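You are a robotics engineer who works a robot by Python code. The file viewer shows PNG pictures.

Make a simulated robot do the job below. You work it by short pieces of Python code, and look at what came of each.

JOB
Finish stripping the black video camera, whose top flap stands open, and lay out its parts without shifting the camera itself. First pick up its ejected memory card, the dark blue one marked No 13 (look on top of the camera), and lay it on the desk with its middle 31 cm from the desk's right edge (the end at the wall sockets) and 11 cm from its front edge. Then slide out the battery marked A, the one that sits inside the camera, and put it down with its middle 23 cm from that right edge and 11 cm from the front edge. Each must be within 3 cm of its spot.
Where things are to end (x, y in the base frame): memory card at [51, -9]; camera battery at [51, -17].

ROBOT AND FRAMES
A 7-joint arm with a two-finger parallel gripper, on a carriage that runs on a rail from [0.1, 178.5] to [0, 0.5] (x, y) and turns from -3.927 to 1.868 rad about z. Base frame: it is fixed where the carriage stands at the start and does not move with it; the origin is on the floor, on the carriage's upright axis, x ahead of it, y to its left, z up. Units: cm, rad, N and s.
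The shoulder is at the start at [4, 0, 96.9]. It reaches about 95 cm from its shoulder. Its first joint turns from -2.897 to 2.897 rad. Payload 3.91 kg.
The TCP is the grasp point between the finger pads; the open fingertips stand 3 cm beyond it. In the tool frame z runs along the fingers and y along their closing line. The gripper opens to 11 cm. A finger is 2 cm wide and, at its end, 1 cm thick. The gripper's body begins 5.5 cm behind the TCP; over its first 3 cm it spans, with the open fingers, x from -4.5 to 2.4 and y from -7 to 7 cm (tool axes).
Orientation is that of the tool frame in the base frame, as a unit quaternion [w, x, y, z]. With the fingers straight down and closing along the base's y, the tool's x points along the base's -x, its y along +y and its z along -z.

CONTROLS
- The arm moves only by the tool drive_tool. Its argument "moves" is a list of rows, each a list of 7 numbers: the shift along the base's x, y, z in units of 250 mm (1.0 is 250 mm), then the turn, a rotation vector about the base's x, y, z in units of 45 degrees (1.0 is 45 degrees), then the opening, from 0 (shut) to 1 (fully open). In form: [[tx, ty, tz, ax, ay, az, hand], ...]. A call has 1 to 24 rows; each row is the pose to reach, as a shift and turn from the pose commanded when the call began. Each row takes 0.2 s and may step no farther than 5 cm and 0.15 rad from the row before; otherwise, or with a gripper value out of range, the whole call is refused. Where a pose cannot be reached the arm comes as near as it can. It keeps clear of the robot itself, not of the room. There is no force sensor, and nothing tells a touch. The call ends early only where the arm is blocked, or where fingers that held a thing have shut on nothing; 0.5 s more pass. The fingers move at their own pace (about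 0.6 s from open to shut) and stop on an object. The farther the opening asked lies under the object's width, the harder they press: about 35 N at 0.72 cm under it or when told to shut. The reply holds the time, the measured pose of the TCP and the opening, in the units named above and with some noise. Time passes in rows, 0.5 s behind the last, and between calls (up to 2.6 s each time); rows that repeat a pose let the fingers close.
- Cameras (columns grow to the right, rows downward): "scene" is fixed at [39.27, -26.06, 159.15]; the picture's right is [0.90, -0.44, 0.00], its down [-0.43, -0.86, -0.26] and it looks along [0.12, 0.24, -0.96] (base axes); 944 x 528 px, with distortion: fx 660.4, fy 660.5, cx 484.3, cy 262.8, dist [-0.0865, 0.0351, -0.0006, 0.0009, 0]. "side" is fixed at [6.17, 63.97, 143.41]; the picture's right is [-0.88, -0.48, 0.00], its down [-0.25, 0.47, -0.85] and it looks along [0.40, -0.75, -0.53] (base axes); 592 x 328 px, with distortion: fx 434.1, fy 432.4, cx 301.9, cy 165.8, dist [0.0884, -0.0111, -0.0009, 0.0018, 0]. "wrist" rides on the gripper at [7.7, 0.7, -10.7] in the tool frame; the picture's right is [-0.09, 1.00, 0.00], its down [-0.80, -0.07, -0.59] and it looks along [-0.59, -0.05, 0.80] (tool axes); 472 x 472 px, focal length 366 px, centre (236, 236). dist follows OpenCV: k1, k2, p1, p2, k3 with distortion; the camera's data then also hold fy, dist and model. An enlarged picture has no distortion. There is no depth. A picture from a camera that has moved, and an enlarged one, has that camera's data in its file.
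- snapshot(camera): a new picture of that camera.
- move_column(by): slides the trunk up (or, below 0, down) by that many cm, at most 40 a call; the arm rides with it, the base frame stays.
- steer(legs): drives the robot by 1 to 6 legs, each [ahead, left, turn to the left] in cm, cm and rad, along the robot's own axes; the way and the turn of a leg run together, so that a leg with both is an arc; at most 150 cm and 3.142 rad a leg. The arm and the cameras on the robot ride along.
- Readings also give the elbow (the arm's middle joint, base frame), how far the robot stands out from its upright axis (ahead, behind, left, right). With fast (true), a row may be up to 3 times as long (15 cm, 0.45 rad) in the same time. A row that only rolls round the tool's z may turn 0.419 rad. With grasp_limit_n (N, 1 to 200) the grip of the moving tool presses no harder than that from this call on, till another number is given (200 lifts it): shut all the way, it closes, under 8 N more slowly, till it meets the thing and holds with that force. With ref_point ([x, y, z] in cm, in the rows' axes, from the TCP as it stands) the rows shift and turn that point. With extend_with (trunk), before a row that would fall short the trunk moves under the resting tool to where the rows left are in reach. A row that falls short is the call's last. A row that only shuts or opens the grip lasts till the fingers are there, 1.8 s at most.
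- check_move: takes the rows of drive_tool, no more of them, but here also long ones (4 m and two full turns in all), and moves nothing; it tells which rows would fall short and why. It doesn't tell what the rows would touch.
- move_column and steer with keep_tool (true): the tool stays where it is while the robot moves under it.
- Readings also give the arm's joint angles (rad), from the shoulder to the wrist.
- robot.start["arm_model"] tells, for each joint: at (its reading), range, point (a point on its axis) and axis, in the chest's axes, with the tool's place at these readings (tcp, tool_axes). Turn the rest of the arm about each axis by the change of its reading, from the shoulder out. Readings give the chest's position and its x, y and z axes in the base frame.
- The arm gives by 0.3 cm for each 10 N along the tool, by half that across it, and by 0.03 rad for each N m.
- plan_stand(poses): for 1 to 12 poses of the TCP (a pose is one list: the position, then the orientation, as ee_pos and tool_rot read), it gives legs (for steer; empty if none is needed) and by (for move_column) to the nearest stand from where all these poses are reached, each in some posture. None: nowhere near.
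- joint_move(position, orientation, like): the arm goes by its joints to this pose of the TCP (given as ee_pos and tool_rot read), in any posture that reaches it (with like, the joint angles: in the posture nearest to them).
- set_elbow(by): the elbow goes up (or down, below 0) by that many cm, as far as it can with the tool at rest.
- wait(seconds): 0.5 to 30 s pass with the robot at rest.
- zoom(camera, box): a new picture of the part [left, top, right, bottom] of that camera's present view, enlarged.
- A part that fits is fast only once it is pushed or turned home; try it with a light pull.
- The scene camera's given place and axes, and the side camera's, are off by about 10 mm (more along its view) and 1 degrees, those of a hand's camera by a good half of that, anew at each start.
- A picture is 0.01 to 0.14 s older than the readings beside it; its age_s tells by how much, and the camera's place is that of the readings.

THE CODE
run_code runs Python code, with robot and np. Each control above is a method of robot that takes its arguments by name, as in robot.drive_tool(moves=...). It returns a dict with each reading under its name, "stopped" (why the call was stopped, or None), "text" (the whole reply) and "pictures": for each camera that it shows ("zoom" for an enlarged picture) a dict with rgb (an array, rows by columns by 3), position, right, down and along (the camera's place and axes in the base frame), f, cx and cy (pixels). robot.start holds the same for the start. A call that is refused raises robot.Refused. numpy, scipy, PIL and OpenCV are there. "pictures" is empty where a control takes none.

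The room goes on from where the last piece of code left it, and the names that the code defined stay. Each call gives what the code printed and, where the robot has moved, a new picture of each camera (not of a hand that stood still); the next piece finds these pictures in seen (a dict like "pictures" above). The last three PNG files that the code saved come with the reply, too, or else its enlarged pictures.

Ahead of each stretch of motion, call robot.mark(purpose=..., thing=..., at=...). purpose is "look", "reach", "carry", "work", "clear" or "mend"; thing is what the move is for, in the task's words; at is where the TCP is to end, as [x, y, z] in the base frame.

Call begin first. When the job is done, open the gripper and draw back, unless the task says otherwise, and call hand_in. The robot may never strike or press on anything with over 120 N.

Request:
begin()

```text
The code runs in /workdir/runs/start0.
time_s: 0.0
ee_pos: [30.88, -24.97, 94.8]
tool_rot: [-0.001, 0.0, 1.0, 0.0]
opening: 10.99
joint angles: [0.536, 0.063, -0.222, 2.176, 0.017, 0.902, -0.768]
elbow: [8.59, -3.74, 134.56]
trunk travel left (down, up): [-41.4, 17.6]
robot x, y, heading: [-0.3, 0.19, 0.002]
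stands out: [36.8, 20.9, 199.5, 32.0]
chest position: [0.03, 0.08, 96.99]
chest axes: [[1.0, 0.0, 0.0], [0.0, 1.0, 0.0], [0.0, 0.0, 1.0]]
at 0 s; pictures: scene, wrist, side
```

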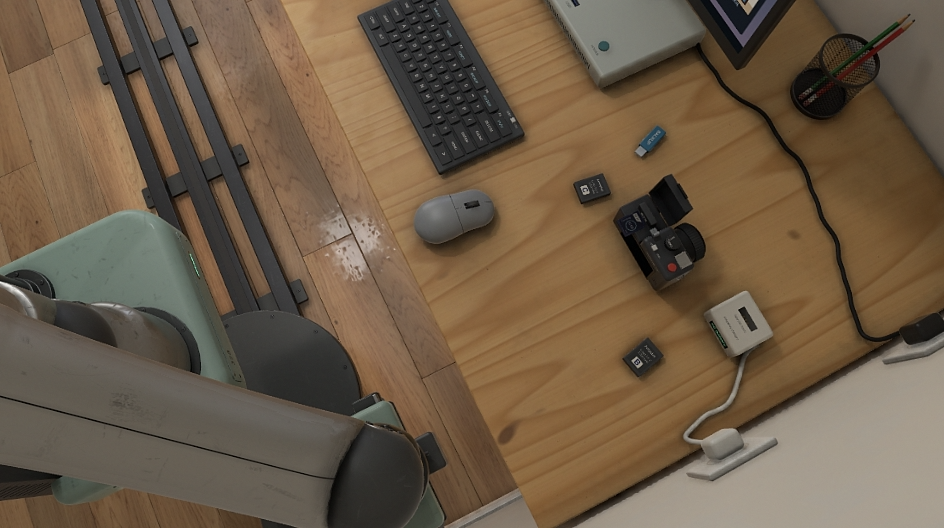

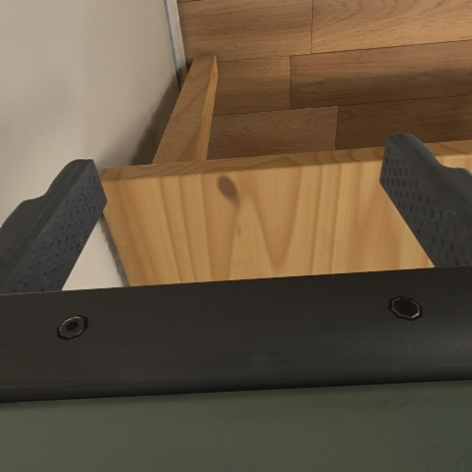

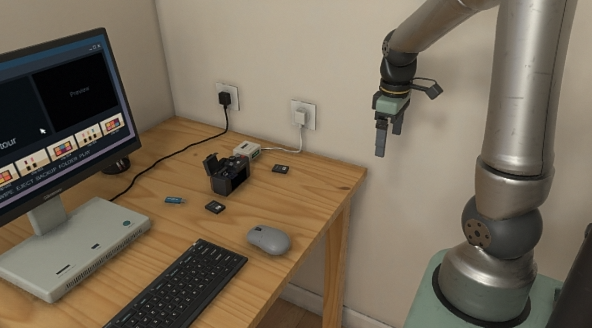

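```python
print({k:v for k,v in robot.start.items() if k not in ('pictures',)})
for k,p in robot.start['pictures'].items():
    print(k,{a:b for a,b in p.items() if a!='rgb'})
z1=robot.zoom(camera='scene',box=[590,160,730,300])
z2=robot.zoom(camera='side',box=[190,135,270,215])
for z in (z1,z2):
    p=z['pictures']['zoom'];print(p['rgb'].shape,{a:b for a,b in p.items() if a!='rgb'})
```

```text
{'stopped': None, 'text': 'time_s: 0.0\nee_pos: [30.88, -24.97, 94.8]\ntool_rot: [-0.001, 0.0, 1.0, 0.0]\nopening: 10.99\njoint angles: [0.536, 0.063, -0.222, 2.176, 0.017, 0.902, -0.768]\nelbow: [8.59, -3.74, 134.56]\ntrunk travel left (down, up): [-41.4, 17.6]\nrobot x, y, heading: [-0.3, 0.19, 0.002]\nstands out: [36.8, 20.9, 199.5, 32.0]\nchest position: [0.03, 0.08, 96.99]\nchest axes: [[1.0, 0.0, 0.0], [0.0, 1.0, 0.0], [0.0, 0.0, 1.0]]', 'time_s': 0.0, 'ee_pos': [30.88, -24.97, 94.8], 'tool_rot': [-0.001, 0.0, 1.0, 0.0], 'opening': 10.99, 'joint angles': [0.536, 0.063, -0.222, 2.176, 0.017, 0.902, -0.768], 'elbow': [8.59, -3.74, 134.56], 'trunk travel left (down, up)': [-41.4, 17.6], 'robot x, y, heading': [-0.3, 0.19, 0.002], 'stands out': [36.8, 20.9, 199.5, 32.0], 'chest position': [0.03, 0.08, 96.99], 'chest axes': [[1.0, 0.0, 0.0], [0.0, 1.0, 0.0], [0.0, 0.0, 1.0]], 'arm_model': {'at': [0.53634, 0.0637, -0.22078, 2.17677, 0.01728, 0.90268, -0.76742], 'range': [[-2.86234, 2.86234], [-1.46608, 2.05949], [-2.56563, 2.56563], [0.03491, 2.56563], [-2.86234, 2.86234], [-2.00713, 2.00713], [-3.00197, 3.00197]], 'point': [[4.0, 0.0, -16.0], [4.0, 0.0, 0.0], [4.62, -0.37, 11.38], [8.82, -3.83, 37.69], [17.06, -11.69, 33.52], [30.88, -25.03, 18.35], [30.88, -25.03, 11.35]], 'axis': [[0.0, 0.0, -1.0], [0.511, 0.8596, 0.0], [0.0547, -0.0325, 0.998], [0.6865, 0.727, -0.0139], [0.5648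, -0.5452, -0.6195], [0.6943, 0.7197, -0.0003], [-0.0002, -0.0003, -1.0]], 'slides': [False, False, False, False, False, False, False], 'tcp': [30.88, -25.04, -2.15], 'tool_axes': [[-1.0, 0.0001, 0.0002], [0.0001, 1.0, -0.0003], [-0.0002, -0.0003, -1.0]]}}
scene {'position': array([ 39.27, -26.06, 159.15]), 'right': array([ 0.8963, -0.4435,  0.    ]), 'down': array([-0.4279, -0.8649, -0.2624]), 'along': array([ 0.1164,  0.2352, -0.9649]), 'f': 660.4, 'cx': 484.3, 'cy': 262.8, 'fy': 660.5, 'dist': array([-0.0865,  0.0351, -0.0006,  0.0009,  0.    ]), 'model': 'radial', 'age_s': 0.105}
wrist {'position': array([ 23.03, -24.24, 105.53]), 'right': array([ 8.830e-02,  9.961e-01, -8.000e-04]), 'down': array([ 0.8024, -0.0707,  0.5926]), 'along': array([ 0.5903, -0.053 , -0.8055]), 'f': 365.9, 'cx': 236.0, 'cy': 236.0, 'age_s': 0.033}
side {'position': array([  6.17,  63.97, 143.41]), 'right': array([-0.8797, -0.4755,  0.    ]), 'down': array([-0.2527,  0.4676, -0.8471]), 'along': array([ 0.4027, -0.7452, -0.5315]), 'f': 434.1, 'cx': 301.9, 'cy': 165.8, 'fy': 432.4, 'dist': array([ 0.0884, -0.0111, -0.0009,  0.0018,  0.    ]), 'model': 'radial', 'age_s': 0.118}
(523, 944, 3) {'position': array([ 39.27, -26.06, 159.15]), 'right': array([ 0.8963, -0.4435,  0.    ]), 'down': array([-0.4279, -0.8649, -0.2624]), 'along': array([ 0.1164,  0.2352, -0.9649]), 'f': 2437.1, 'cx': -182.4, 'cy': 383.8, 'age_s': 0.105}
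(328, 592, 3) {'position': array([  6.17,  63.97, 143.41]), 'right': array([-0.8797, -0.4755,  0.    ]), 'down': array([-0.2527,  0.4676, -0.8471]), 'along': array([ 0.4027, -0.7452, -0.5315]), 'f': 1773.9, 'cx': 588.7, 'cy': 126.3, 'age_s': 0.118}
at 0 s; pictures: 002_zoom.png, 003_zoom.png
```

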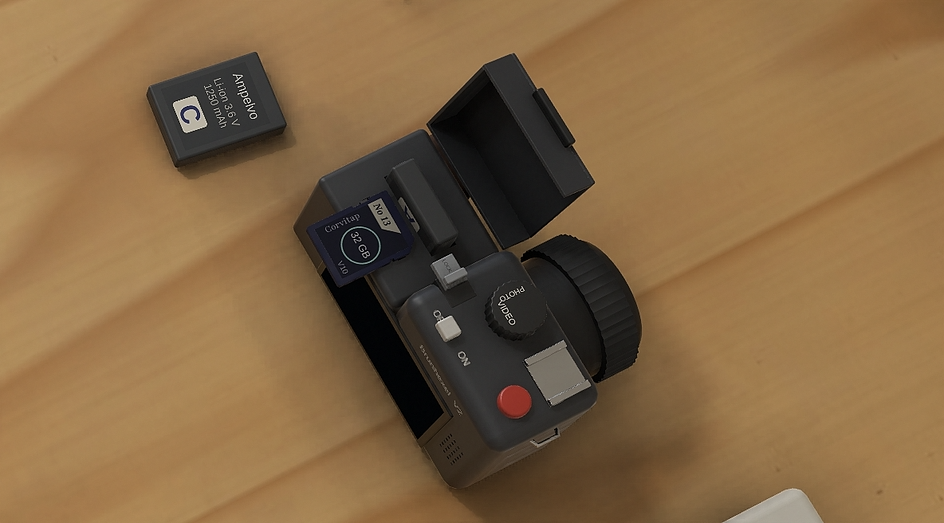

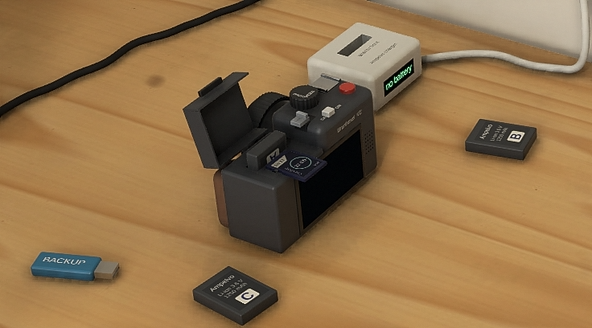

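```python
import cv2
from PIL import Image
def zm(cam,cx,cy,w,name=None):
    W,H={'scene':(944,528),'side':(592,328),'wrist':(472,472)}[cam]
    h=w*H/W
    p=robot.zoom(camera=cam,box=[int(cx-w/2),int(cy-h/2),int(cx+w/2),int(cy+h/2)])['pictures']['zoom']
    print(p['rgb'].shape,{a:b for a,b in p.items() if a in('f','cx','cy')})
    return p
def save(p,name,s=1,gam=1.0):
    im=p['rgb'].astype(np.float32)/255
    im=(np.clip(im,0,1)**gam*255).astype(np.uint8)
    if s!=1: im=cv2.resize(im,None,fx=s,fy=s,interpolation=cv2.INTER_CUBIC)
    Image.fromarray(im).save(name)
zs=zm('scene',645,222,130)
zd=zm('side',224,169,60)
save(zs,'a.png',1.5,0.65);save(zd,'b.png',2.4,0.65)
```

```text
(523, 944, 3) {'f': 4682.8, 'cx': -676.0, 'cy': 556.7}
(328, 592, 3) {'f': 4303.2, 'cx': 1065.7, 'cy': 137.2}
at 0 s; pictures: a.png, b.png
```

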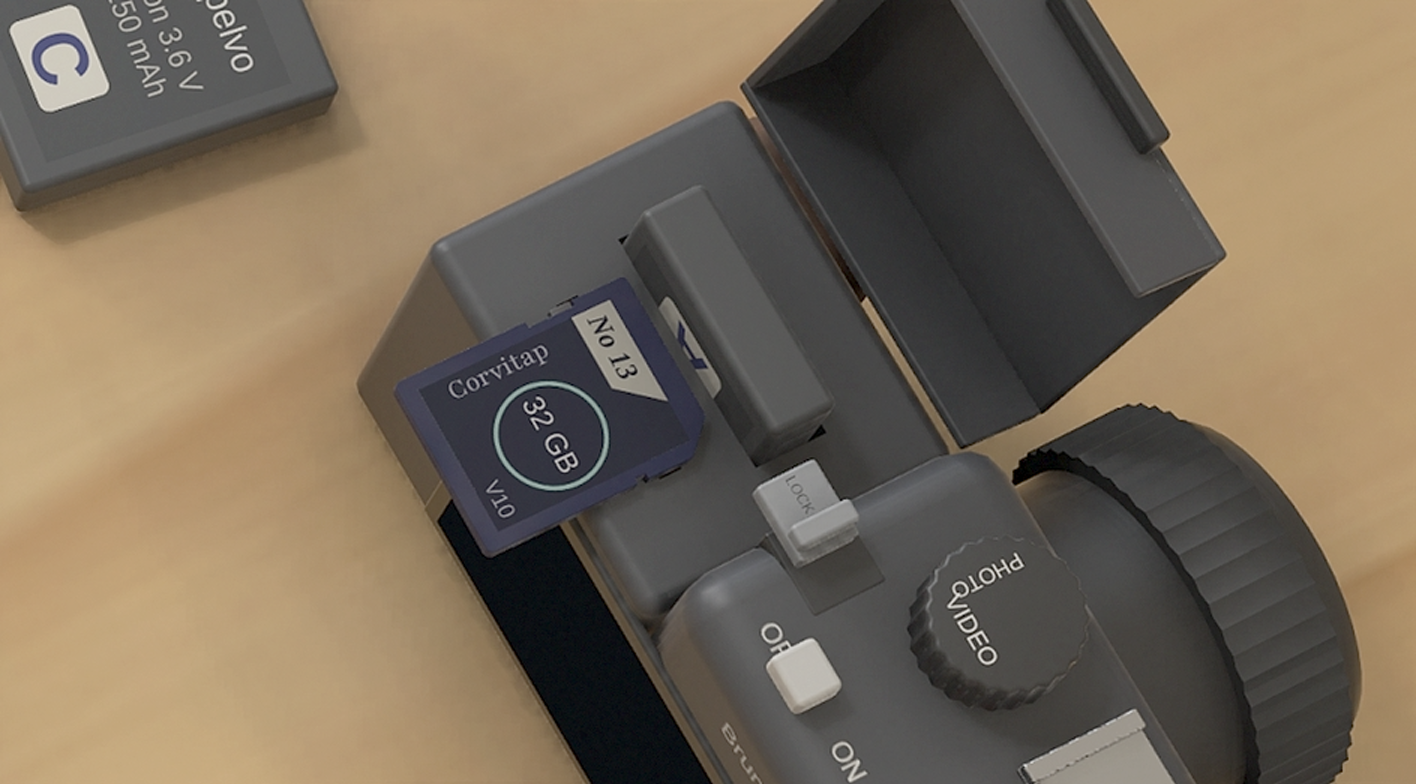

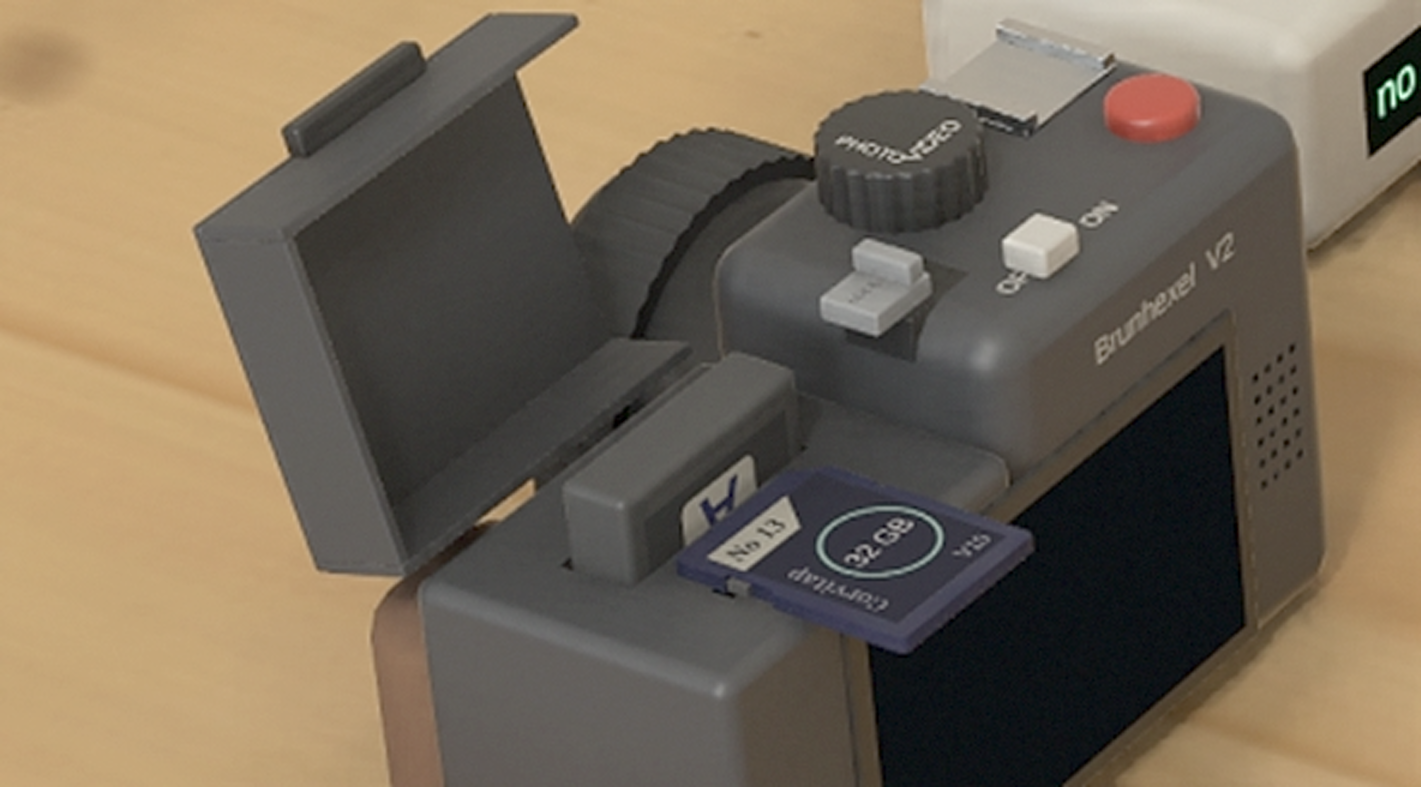

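```python
def ray(p,u,v,s=1.0):
    u=(u+0.5)/s-0.5; v=(v+0.5)/s-0.5
    if 'dist' in p:
        K=np.array([[p['f'],0,p['cx']],[0,p.get('fy',p['f']),p['cy']],[0,0,1]])
        x,y=cv2.undistortPoints(np.array([[[u,v]]],float),K,np.array(p['dist'],float))[0,0]
    else:
        x=(u-p['cx'])/p['f'];y=(v-p['cy'])/p['f']
    d=x*np.array(p['right'])+y*np.array(p['down'])+np.array(p['along'])
    return np.array(p['position'],float),d/np.linalg.norm(d)
def tri(*rs):
    A=np.zeros((3,3));b=np.zeros(3)
    for o,d in rs:
        M=np.eye(3)-np.outer(d,d);A+=M;b+=M@o
    X=np.linalg.solve(A,b)
    return X,[float(np.linalg.norm(np.cross(X-o,d))) for o,d in rs]
def onz(r,z):
    o,d=r;return o+d*(z-o[2])/d[2]
def proj(p,X):
    d=np.array(X,float)-np.array(p['position'])
    z=d@p['along'];x=d@p['right']/z;y=d@p['down']/z
    if 'dist' in p:
        k1,k2,p1,p2,k3=p['dist'];r2=x*x+y*y;k=1+k1*r2+k2*r2*r2
        x,y=x*k+2*p1*x*y+p2*(r2+2*x*x),y*k+p1*(r2+2*y*y)+2*p2*x*y
    return np.array([p['cx']+p['f']*x,p['cy']+p.get('fy',p['f'])*y])
np.set_printoptions(precision=2,suppress=True)
C={'card+y+x':((624,277),(678,560)),'card+y-x':((396,385),(905,640)),'card-y-x':((491,556),(1034,535)),
'bat+y-x':((640,215),(628,503)),'bat+y+x':((702,184),(565,484)),'bat-y+x':((834,402),(737,352)),'bat-y-x':((772,435),(795,370)),
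'deck+y-x':((438,250),(722,690)),'deck+y+x':((733,103),(422,590)),'switch':((806,670),(1040,233)),'dial':((1003,618),(902,137)),
'flap-y tip':((1142,296),(578,16)),'flap-y top':((1226,256),(492,14)),'flap hinge-y':((962,447),(692,346)),'flap hinge+y':((742,88),(405,574))}
for k,(a,b) in C.items():
    print(k,*tri(ray(zs,*a,1.5),ray(zd,*b,2.4)))
S=robot.start['pictures']
print('knot',tri(ray(S['scene'],507,434),ray(S['wrist'],228,188)))
print('knot',tri(ray(S['scene'],507,434),ray(S['side'],341,188)))
z3=zm('side',370,150,160); save(z3,'a.png',2,0.8)
z4=zm('scene',560,440,300); save(z4,'b.png',1.3,0.8)
```

```text
card+y+x [69.11 -9.42 81.09] [0.1268017952280999, 0.1268017952281189]
card+y-x [66.06 -9.39 81.03] [0.11741882527952749, 0.1174188252795205]
card-y-x [ 66.01 -11.72  81.06] [0.11999268415482711, 0.11999268415482645]
bat+y-x [69.35 -9.01 81.98] [0.1509269745585738, 0.1509269745585856]
bat+y+x [70.19 -9.   81.98] [0.151430537085686, 0.15143053708567092]
bat-y+x [ 70.17 -12.03  82.02] [0.12247648696010156, 0.12247648696011067]
bat-y-x [ 69.35 -12.05  82.01] [0.14934053161032698, 0.14934053161030733]
deck+y-x [67.49 -8.05 80.7 ] [0.16137416155981468, 0.16137416155980136]
deck+y+x [71.53 -8.   80.75] [0.1541868998066319, 0.15418689980664382]
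switch [ 67.97 -14.8   82.73] [0.11335676088581578, 0.11335676088582274]
dial [ 70.17 -15.3   83.08] [0.13594466530500954, 0.1359446653050025]
flap-y tip [ 72.69 -13.02  85.12] [0.1680192418667181, 0.1680192418667153]
flap-y top [ 73.91 -12.98  84.83] [0.1621006303940263, 0.16210063039402622]
flap hinge-y [ 71.61 -13.    81.12] [0.1422189667100177, 0.14221896671005502]
flap hinge+y [71.65 -7.92 80.95] [0.17141492460766838, 0.1714149246076506]
knot (array([ 42.32, -26.7 ,  70.3 ]), [0.15304386137978937, 0.15304386137978163])
knot (array([ 42.51, -26.39,  75.5 ]), [0.3697082240805743, 0.36970822408056014])
(328, 592, 3) {'f': 1597.7, 'cx': 48.5, 'cy': 224.0}
(523, 944, 3) {'f': 2002.2, 'cx': 236.9, 'cy': -283.5}
at 0 s; pictures: a.png, b.png
```

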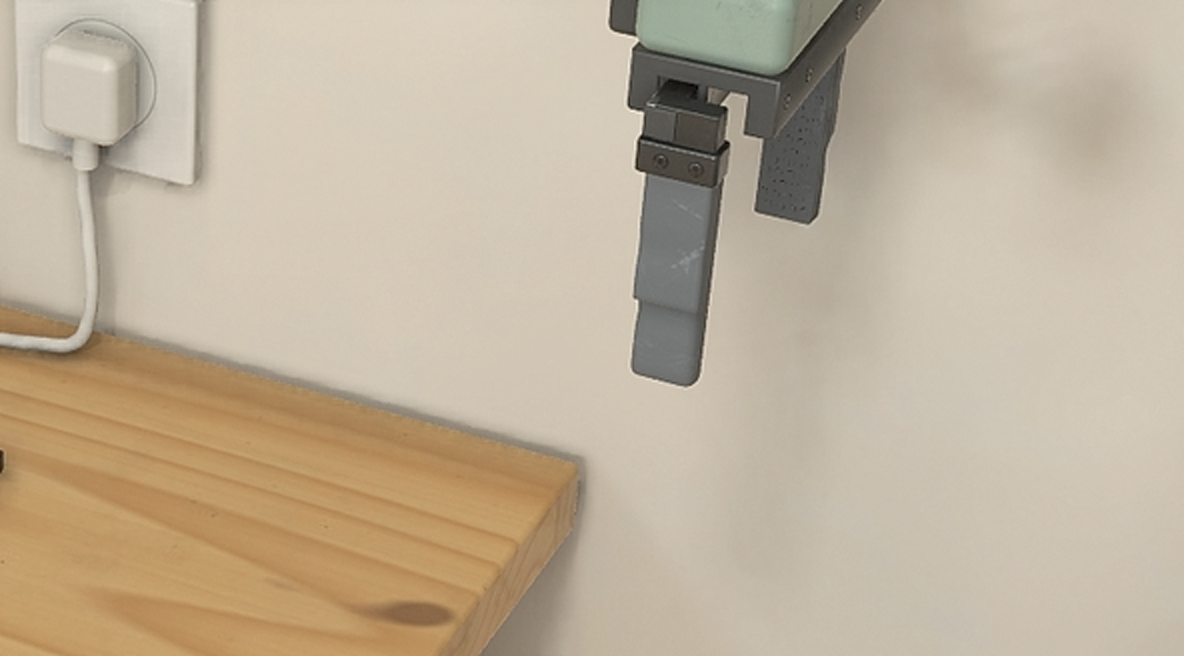

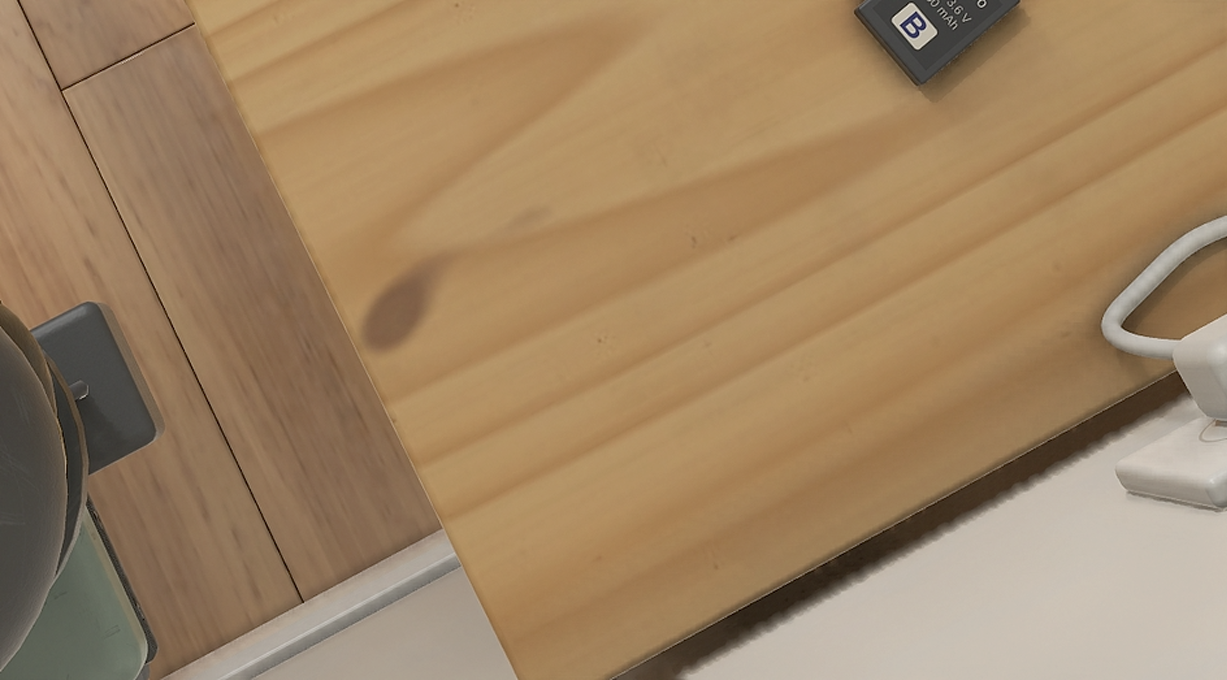

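```python
w0=robot.snapshot(camera='wrist')
st0={k:w0[k] for k in w0 if k in('ee_pos','tool_rot','opening')};print(st0, w0.keys())
w0=w0['pictures']['wrist']; print({a:b for a,b in w0.items() if a!='rgb'})
wa=zm('wrist',170,190,220); save(wa,'a.png',2,0.7)
wb=zm('wrist',360,190,220); save(wb,'b.png',2,0.7)
for dy in (5.5,6.5,-5.5,-6.5):
  for dx in(-1,1):
    X=[30.88+dx,-24.97+dy,91.8]
    print(dx,dy,proj(z3,X)*2,proj(wa,X)*2,proj(wb,X)*2)
print(tri(ray(z3,419,614,2),ray(z4,393,315,1.3)))
for z in (72,74,75,76):
    print(z,onz(ray(z3,577,463,2),z),onz(ray(z4,188,0,1.3),z),onz(ray(z4,513,675,1.3),z),onz(ray(z4,610,678,1.3),z),onz(ray(z4,1170,372,1.3),z))
```

```text
{} dict_keys(['stopped', 'text', 'taken', 'pictures'])
{'position': array([ 23.03, -24.24, 105.53]), 'right': array([ 0.09,  1.  , -0.  ]), 'down': array([ 0.8 , -0.07,  0.59]), 'along': array([ 0.59, -0.05, -0.81]), 'f': 365.9, 'cx': 236.0, 'cy': 236.0, 'age_s': 0.033}
(472, 472, 3) {'f': 785.0, 'cx': 377.6, 'cy': 334.7}
(472, 472, 3) {'f': 785.0, 'cx': -30.0, 'cy': 334.7}
-1 5.5 [703.42 406.45] [1322.64  354.64] [507.44 354.64]
1 5.5 [642.29 390.63] [1298.14  534.99] [482.94 534.99]
-1 6.5 [692.57 421.32] [1430.35  346.02] [615.15 346.02]
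1 6.5 [631.07 405.26] [1397.82  527.6 ] [582.62 527.6 ]
-1 -5.5 [812.8  256.53] [186.55 445.65] [-628.65  445.65]
1 -5.5 [755.49 243.02] [243.65 613.2 ] [-571.55  613.2 ]
-1 -6.5 [821.92 244.03] [ 87.51 453.58] [-727.69  453.58]
1 -6.5 [764.93 230.71] [151.44 620.04] [-663.76  620.04]
(array([ 41.82, -26.63,  75.57]), [0.15372491964611498, 0.15372491964611595])
72 [ 42.12 -44.67  72.  ] [ 40.53 -14.47  72.  ] [ 40.53 -37.98  72.  ] [ 43.2  -39.41  72.  ] [ 63.71 -39.28  72.  ]
74 [ 41.12 -41.63  74.  ] [ 40.5  -14.74  74.  ] [ 40.5  -37.71  74.  ] [ 43.11 -39.1   74.  ] [ 63.14 -38.98  74.  ]
75 [ 40.61 -40.1   75.  ] [ 40.49 -14.87  75.  ] [ 40.48 -37.57  75.  ] [ 43.07 -38.95  75.  ] [ 62.86 -38.82  75.  ]
76 [ 40.11 -38.58  76.  ] [ 40.47 -15.    76.  ] [ 40.47 -37.44  76.  ] [ 43.02 -38.8   76.  ] [ 62.58 -38.67  76.  ]
at 0 s; pictures: a.png, b.png
```

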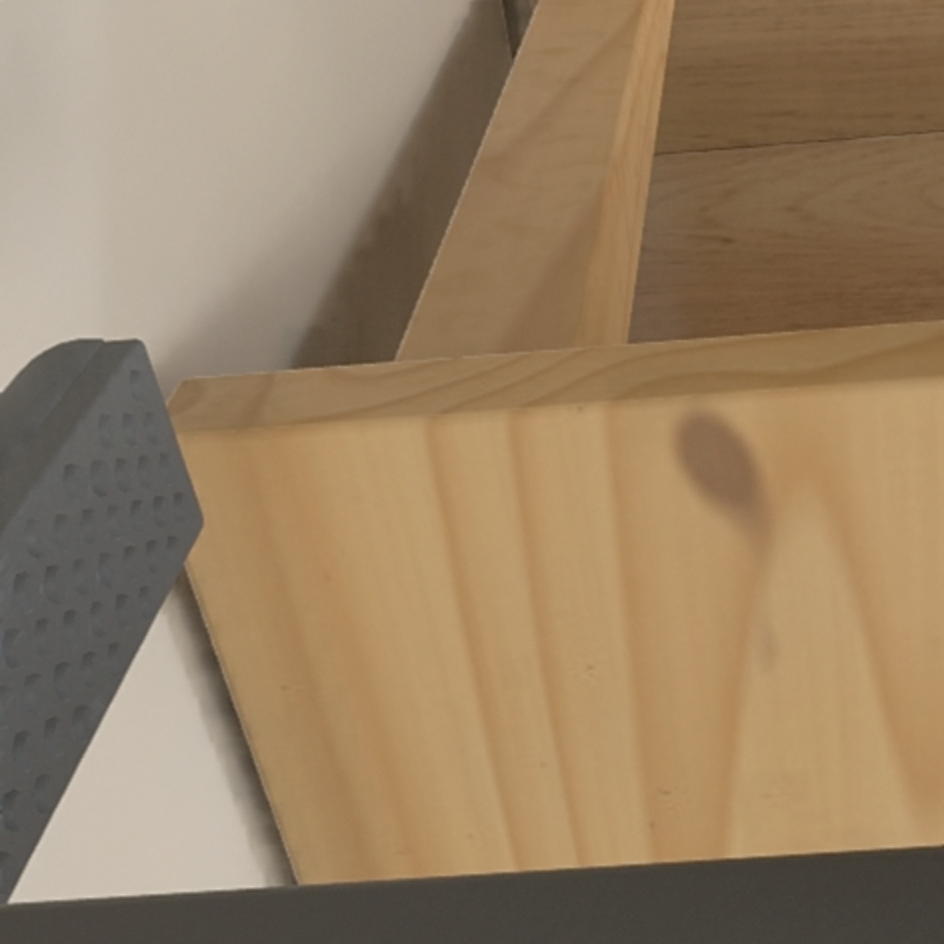

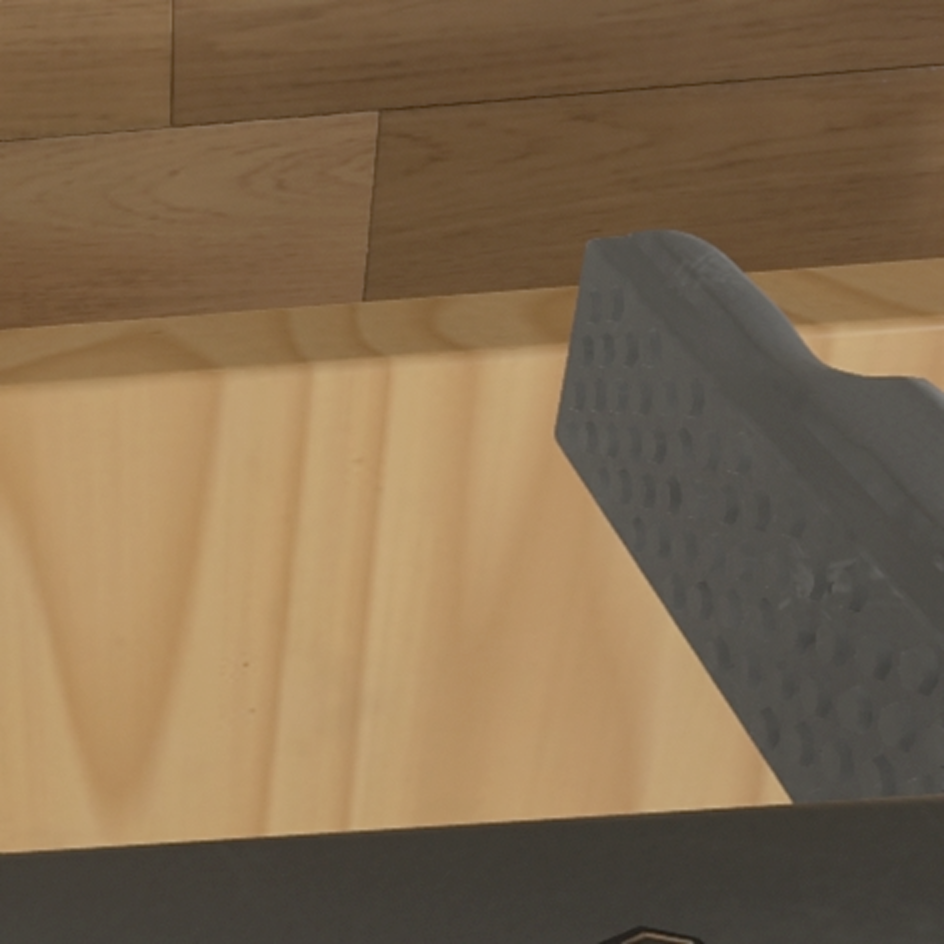

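```python
from scipy.optimize import least_squares
from scipy.spatial.transform import Rotation as Rot
def q2R(q): return Rot.from_quat([q[1],q[2],q[3],q[0]]).as_matrix()
def corr(p,e):
    # e: translation (cm) and rotation (rad) in camera axes
    R=np.array([p['right'],p['down'],p['along']]).T
    q=dict(p);q['position']=np.array(p['position'])+R@e[:3]
    R2=R@Rot.from_rotvec(e[3:6]).as_matrix()
    q['right'],q['down'],q['along']=R2.T
    return q
lines=[((wa,184,380),(wb,944,260),[0,1,0]),((wa,655,155),(wb,944,67),[0,1,0]),((wa,0,905),(wb,944,794),[0,1,0]),
((wa,540,0),(wa,395,360),[0,0,1]),((wa,674,0),(wa,629,344),[0,0,1]),((wa,185,560),(wa,299,884),[1,0,0]),((wb,174,0),(wb,171,125),[1,0,0]),((wb,380,112),(wb,364,300),[1,0,0])]
def res(e):
    r=[]
    for (p,u,v),(p2,u2,v2),d in lines:
        a=ray(corr(p,e),u,v,2)[1];b=ray(corr(p2,e),u2,v2,2)[1]
        n=np.cross(a,d);n/=np.linalg.norm(n)
        r.append(n@b*1570/1.5)
    for p,uv,dx,dy in[(wa,(141,338),-1,-5.5),(wa,(205,523),1,-5.5),(wb,(588,240),-1,5.5),(wb,(554,436),1,5.5)]:
        r+=list((proj(corr(p,e),[30.88+dx*e[6],-24.97+dy,91.8])*2+0.5-uv)/3)
    return np.array(r)
s=least_squares(res,np.r_[np.zeros(6),1]);ew=s.x[:6];print(s.x[:3],np.degrees(s.x[3:6]),s.x[6],s.fun)
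print(corr(wa,ew)['position'])
for z in(74,75,76):print(onz(ray(corr(wa,ew),716,456,2),z),onz(ray(corr(wa,ew),185,432,2),z),onz(ray(corr(wa,ew),299,884,2),z))
print('monitor corner',tri(ray(S['scene'],739,68),ray(S['side'],140,147)))
print('mouse',onz(ray(S['scene'],438,244),76),onz(ray(S['scene'],490,222),76))
print('batB',onz(ray(S['scene'],623,357),76))
```

```text
[-0.35  0.7   1.5 ] [-0.23  0.79 -0.17] 0.9506998519359418 [-0.05  0.67 -0.1   0.18 -0.09 -0.51  1.07 -0.29  0.35 -0.12 -0.41 -0.37
  0.07  0.02 -0.04  0.47]
[ 24.45 -24.72 104.74]
[ 41.26 -26.64  74.  ] [ 39.71 -38.14  74.  ] [ 53.36 -39.09  74.  ]
[ 40.71 -26.58  75.  ] [ 39.22 -37.71  75.  ] [ 52.42 -38.62  75.  ]
[ 40.17 -26.52  76.  ] [ 38.72 -37.27  76.  ] [ 51.48 -38.15  76.  ]
monitor corner (array([86.69, -0.57, 89.14]), [0.2517801130619297, 0.25178011306191767])
mouse [44.98 -0.79 76.  ] [52.47 -1.1  76.  ]
batB [ 59.53 -24.6   76.  ]
at 0 s; pictures: none, as the robot has not moved
```

```python
cmd={'p':np.array([30.88,-24.97,94.8]),'R':Rot.from_quat([0,1,0,0]),'o':11.0}
def rows_for(pts,rots,ops):
    return [list((np.array(p)-cmd['p'])/25)+list((r*cmd['R'].inv()).as_rotvec()/(np.pi/4))+[float(np.clip(o/11,0,1))] for p,r,o in zip(pts,rots,ops)]
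log=[]
def run(pts,rots,ops,**kw):
    rows=[[float(x) for x in r] for r in rows_for(pts,rots,ops)]
    r=robot.drive_tool(moves=rows,**kw)
    cmd.update(p=np.array(pts[-1],float),R=rots[-1],o=ops[-1]);log.append(r)
    print(r['stopped'],r['time_s'],r['ee_pos'],r['tool_rot'],r['opening'],r['joint angles'],'cmd',cmd['p'])
    return r
def ease(n):
    t=np.arange(1,n+1)/n;return t*t*(3-2*t)
def go(p,n,o=None,R=None,**kw):
    R=cmd['R'] if R is None else R;o=cmd['o'] if o is None else o
    s=ease(n);rv=(R*cmd['R'].inv()).as_rotvec()
    return run([cmd['p']+(np.array(p)-cmd['p'])*t for t in s],[Rot.from_rotvec(rv*t)*cmd['R'] for t in s],[cmd['o']+(o-cmd['o'])*t for t in s],**kw)
R0=cmd['R']
Rb=Rot.from_rotvec([0,0,-np.pi/2])*R0
print(robot.check_move(moves=[[float(x) for x in r] for r in rows_for([[62,-11.5,90.5],[66.2,-10.6,83.5],[51,-9,78],[69.8,-10.5,92],[69.8,-10.5,84],[51,-17,82]],[R0,R0,R0,Rb,Rb,Rb],[4]*6)])['text'])
robot.mark(purpose='reach',thing='memory card No 13',at=[66.3,-10.6,83.5])
r1=go([62,-11.5,90.5],12,o=4.0)
```

```text
every row is in reach
None 2.8 [61.99, -11.47, 90.42] [-0.001, 0.002, 1.0, -0.001] 4.09 [0.162, 0.646, -0.049, 1.429, 0.033, 1.07, -0.215] cmd [ 62.  -11.5  90.5]
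at 3 s; pictures: scene, wrist, side
```

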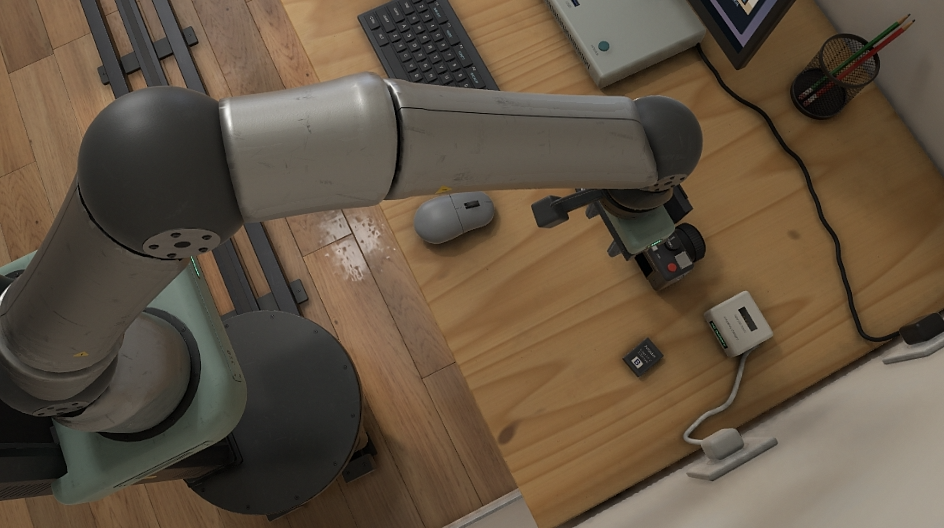

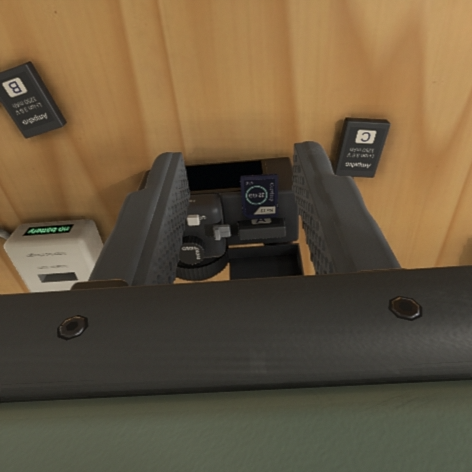

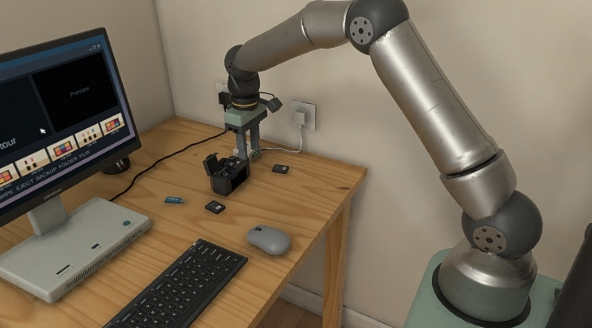

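```python
seen1=dict(seen)
w1=zm('wrist',240,205,170); save(w1,'a.png',2.5,0.6)
w1b=zm('wrist',258,210,84); save(w1b,'b.png',2,0.6)
d1=zm('side',240,158,110); save(d1,'c.png',2.4,0.65)
```

```text
(472, 472, 3) {'f': 1015.9, 'cx': 224.9, 'cy': 322.1}
(472, 472, 3) {'f': 2056.0, 'cx': 112.4, 'cy': 382.1}
(328, 592, 3) {'f': 2327.1, 'cx': 626.2, 'cy': 208.5}
at 3 s; pictures: a.png, b.png, c.png
```

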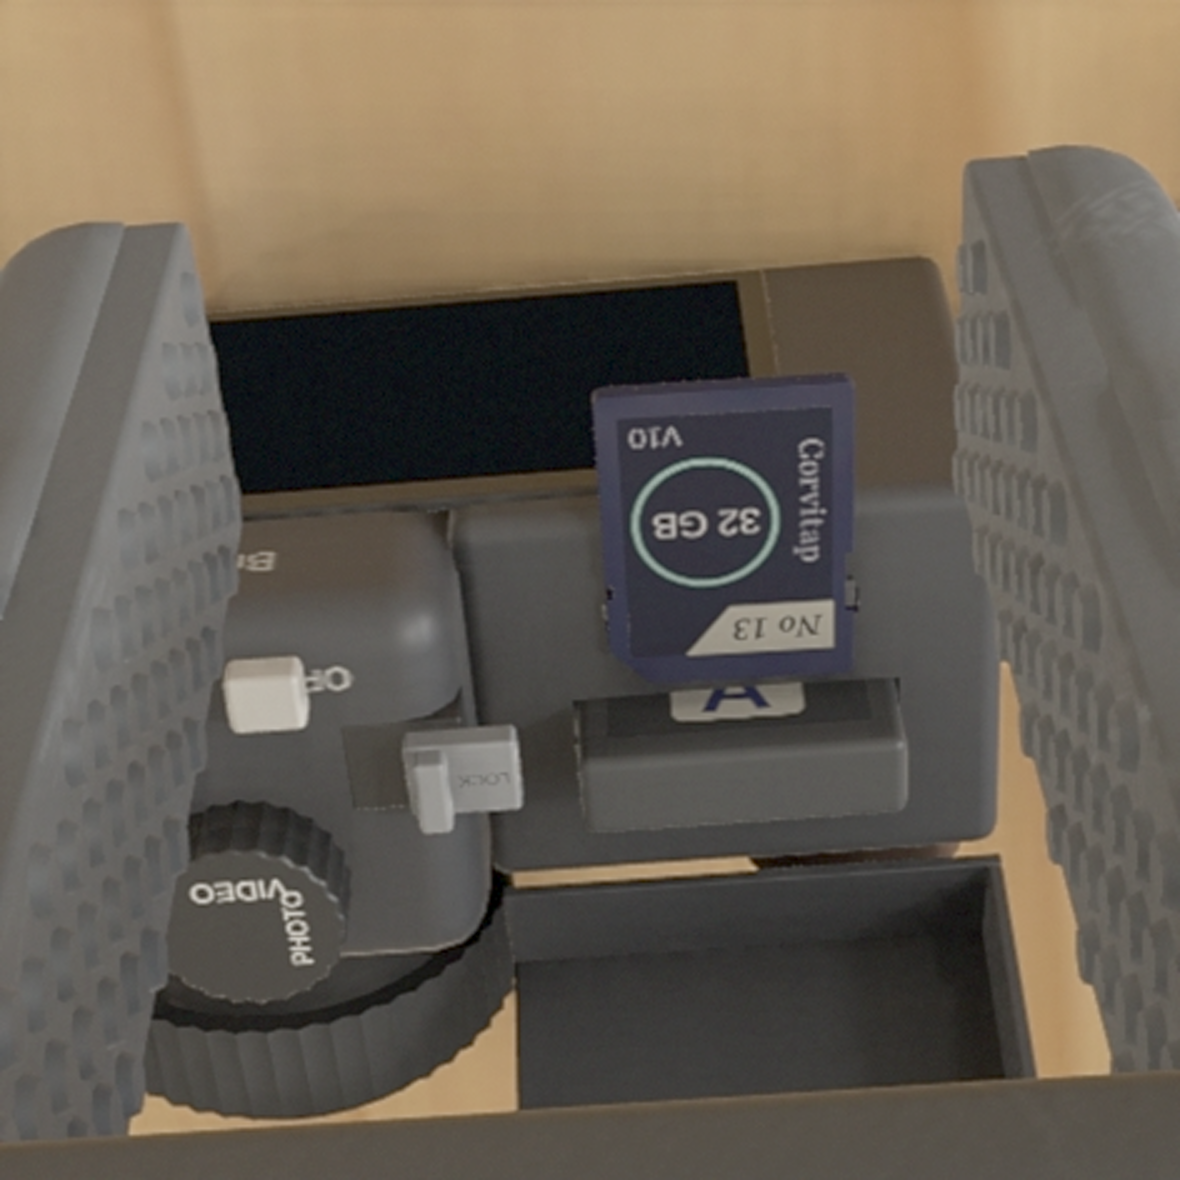

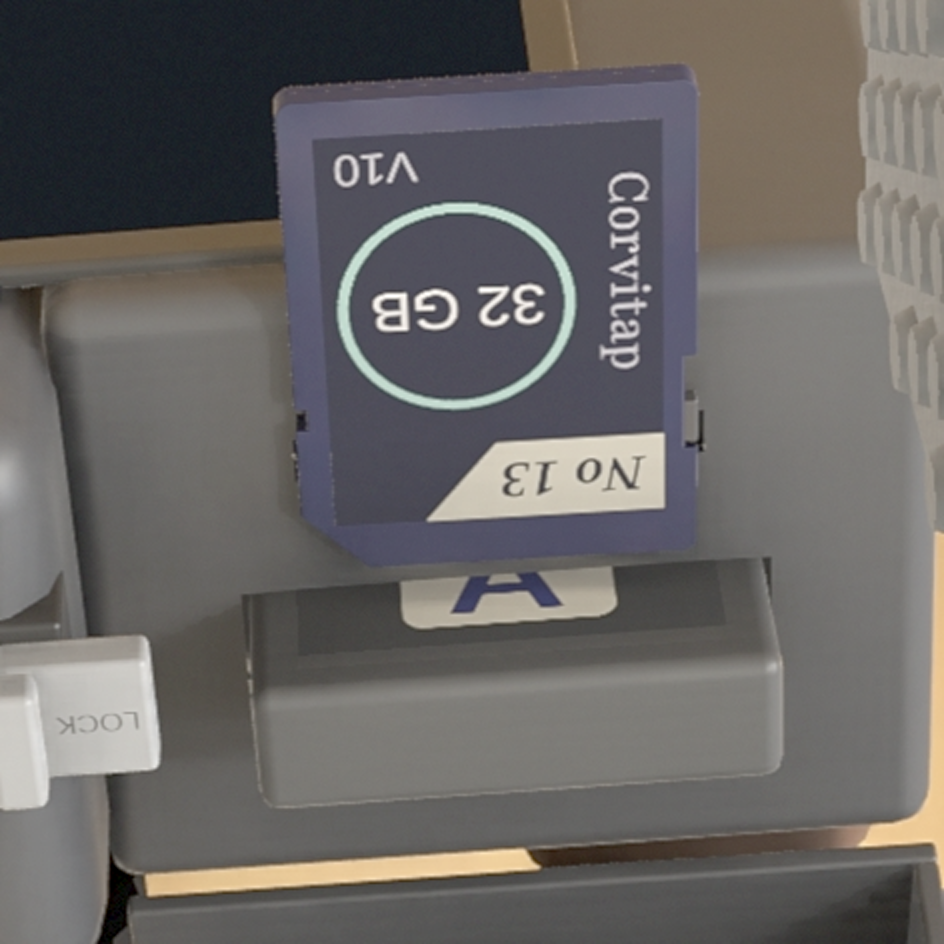

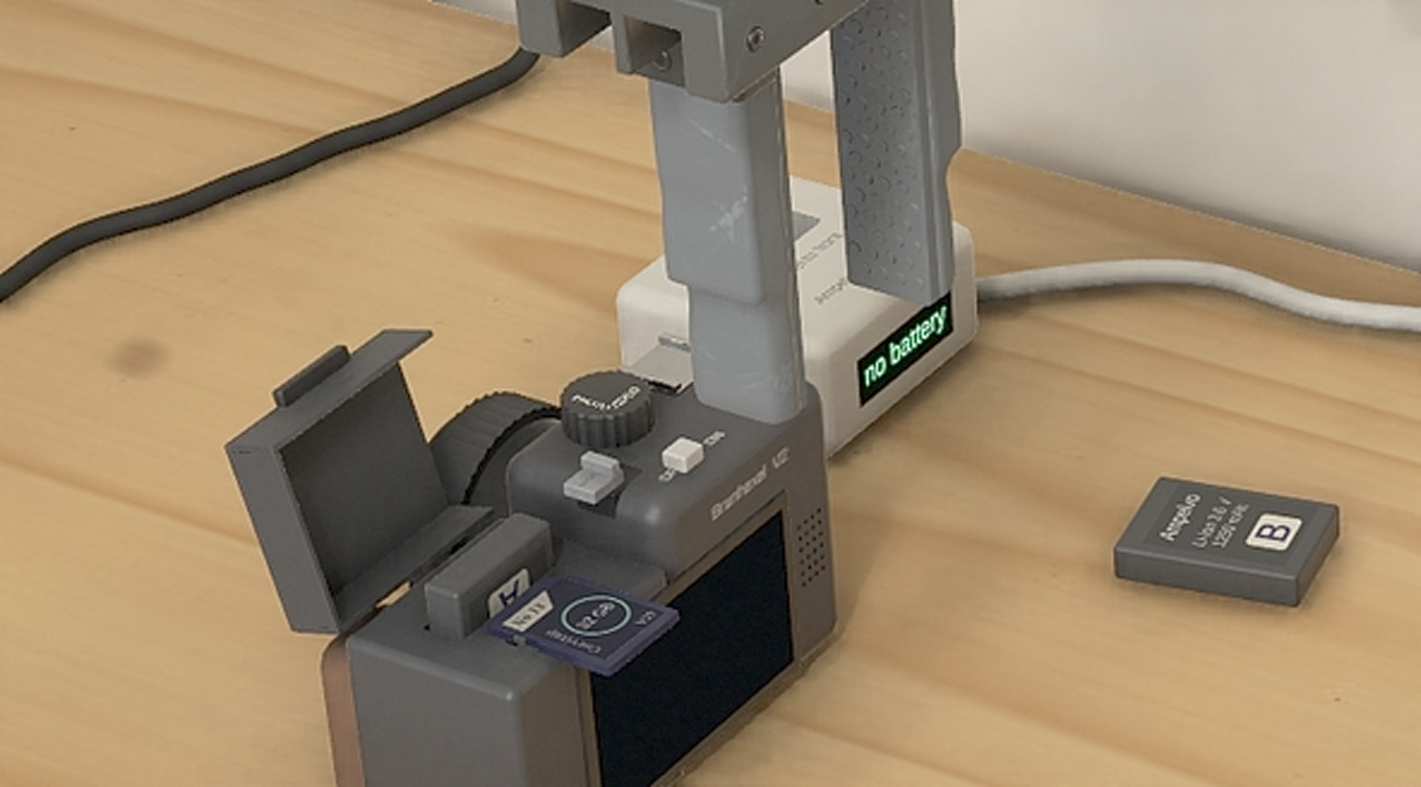

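```python
wB=zm('wrist',50,100,100);wC=zm('wrist',362,148,100)
Image.fromarray(np.hstack([wB['rgb'],wC['rgb']])).save('a.png')
sB=zm('scene',680,340,170);save(sB,'b.png',1,0.8)
dC=zm('side',215,198,90);save(dC,'c.png',2,0.7)
```

```text
(472, 472, 3) {'f': 1727.1, 'cx': 1113.9, 'cy': 877.9}
(472, 472, 3) {'f': 1727.1, 'cx': -358.7, 'cy': 651.4}
(523, 944, 3) {'f': 3556.9, 'cx': -595.6, 'cy': -158.0}
(328, 592, 3) {'f': 2882.1, 'cx': 870.0, 'cy': -47.0}
at 3 s; pictures: a.png, b.png, c.png
```

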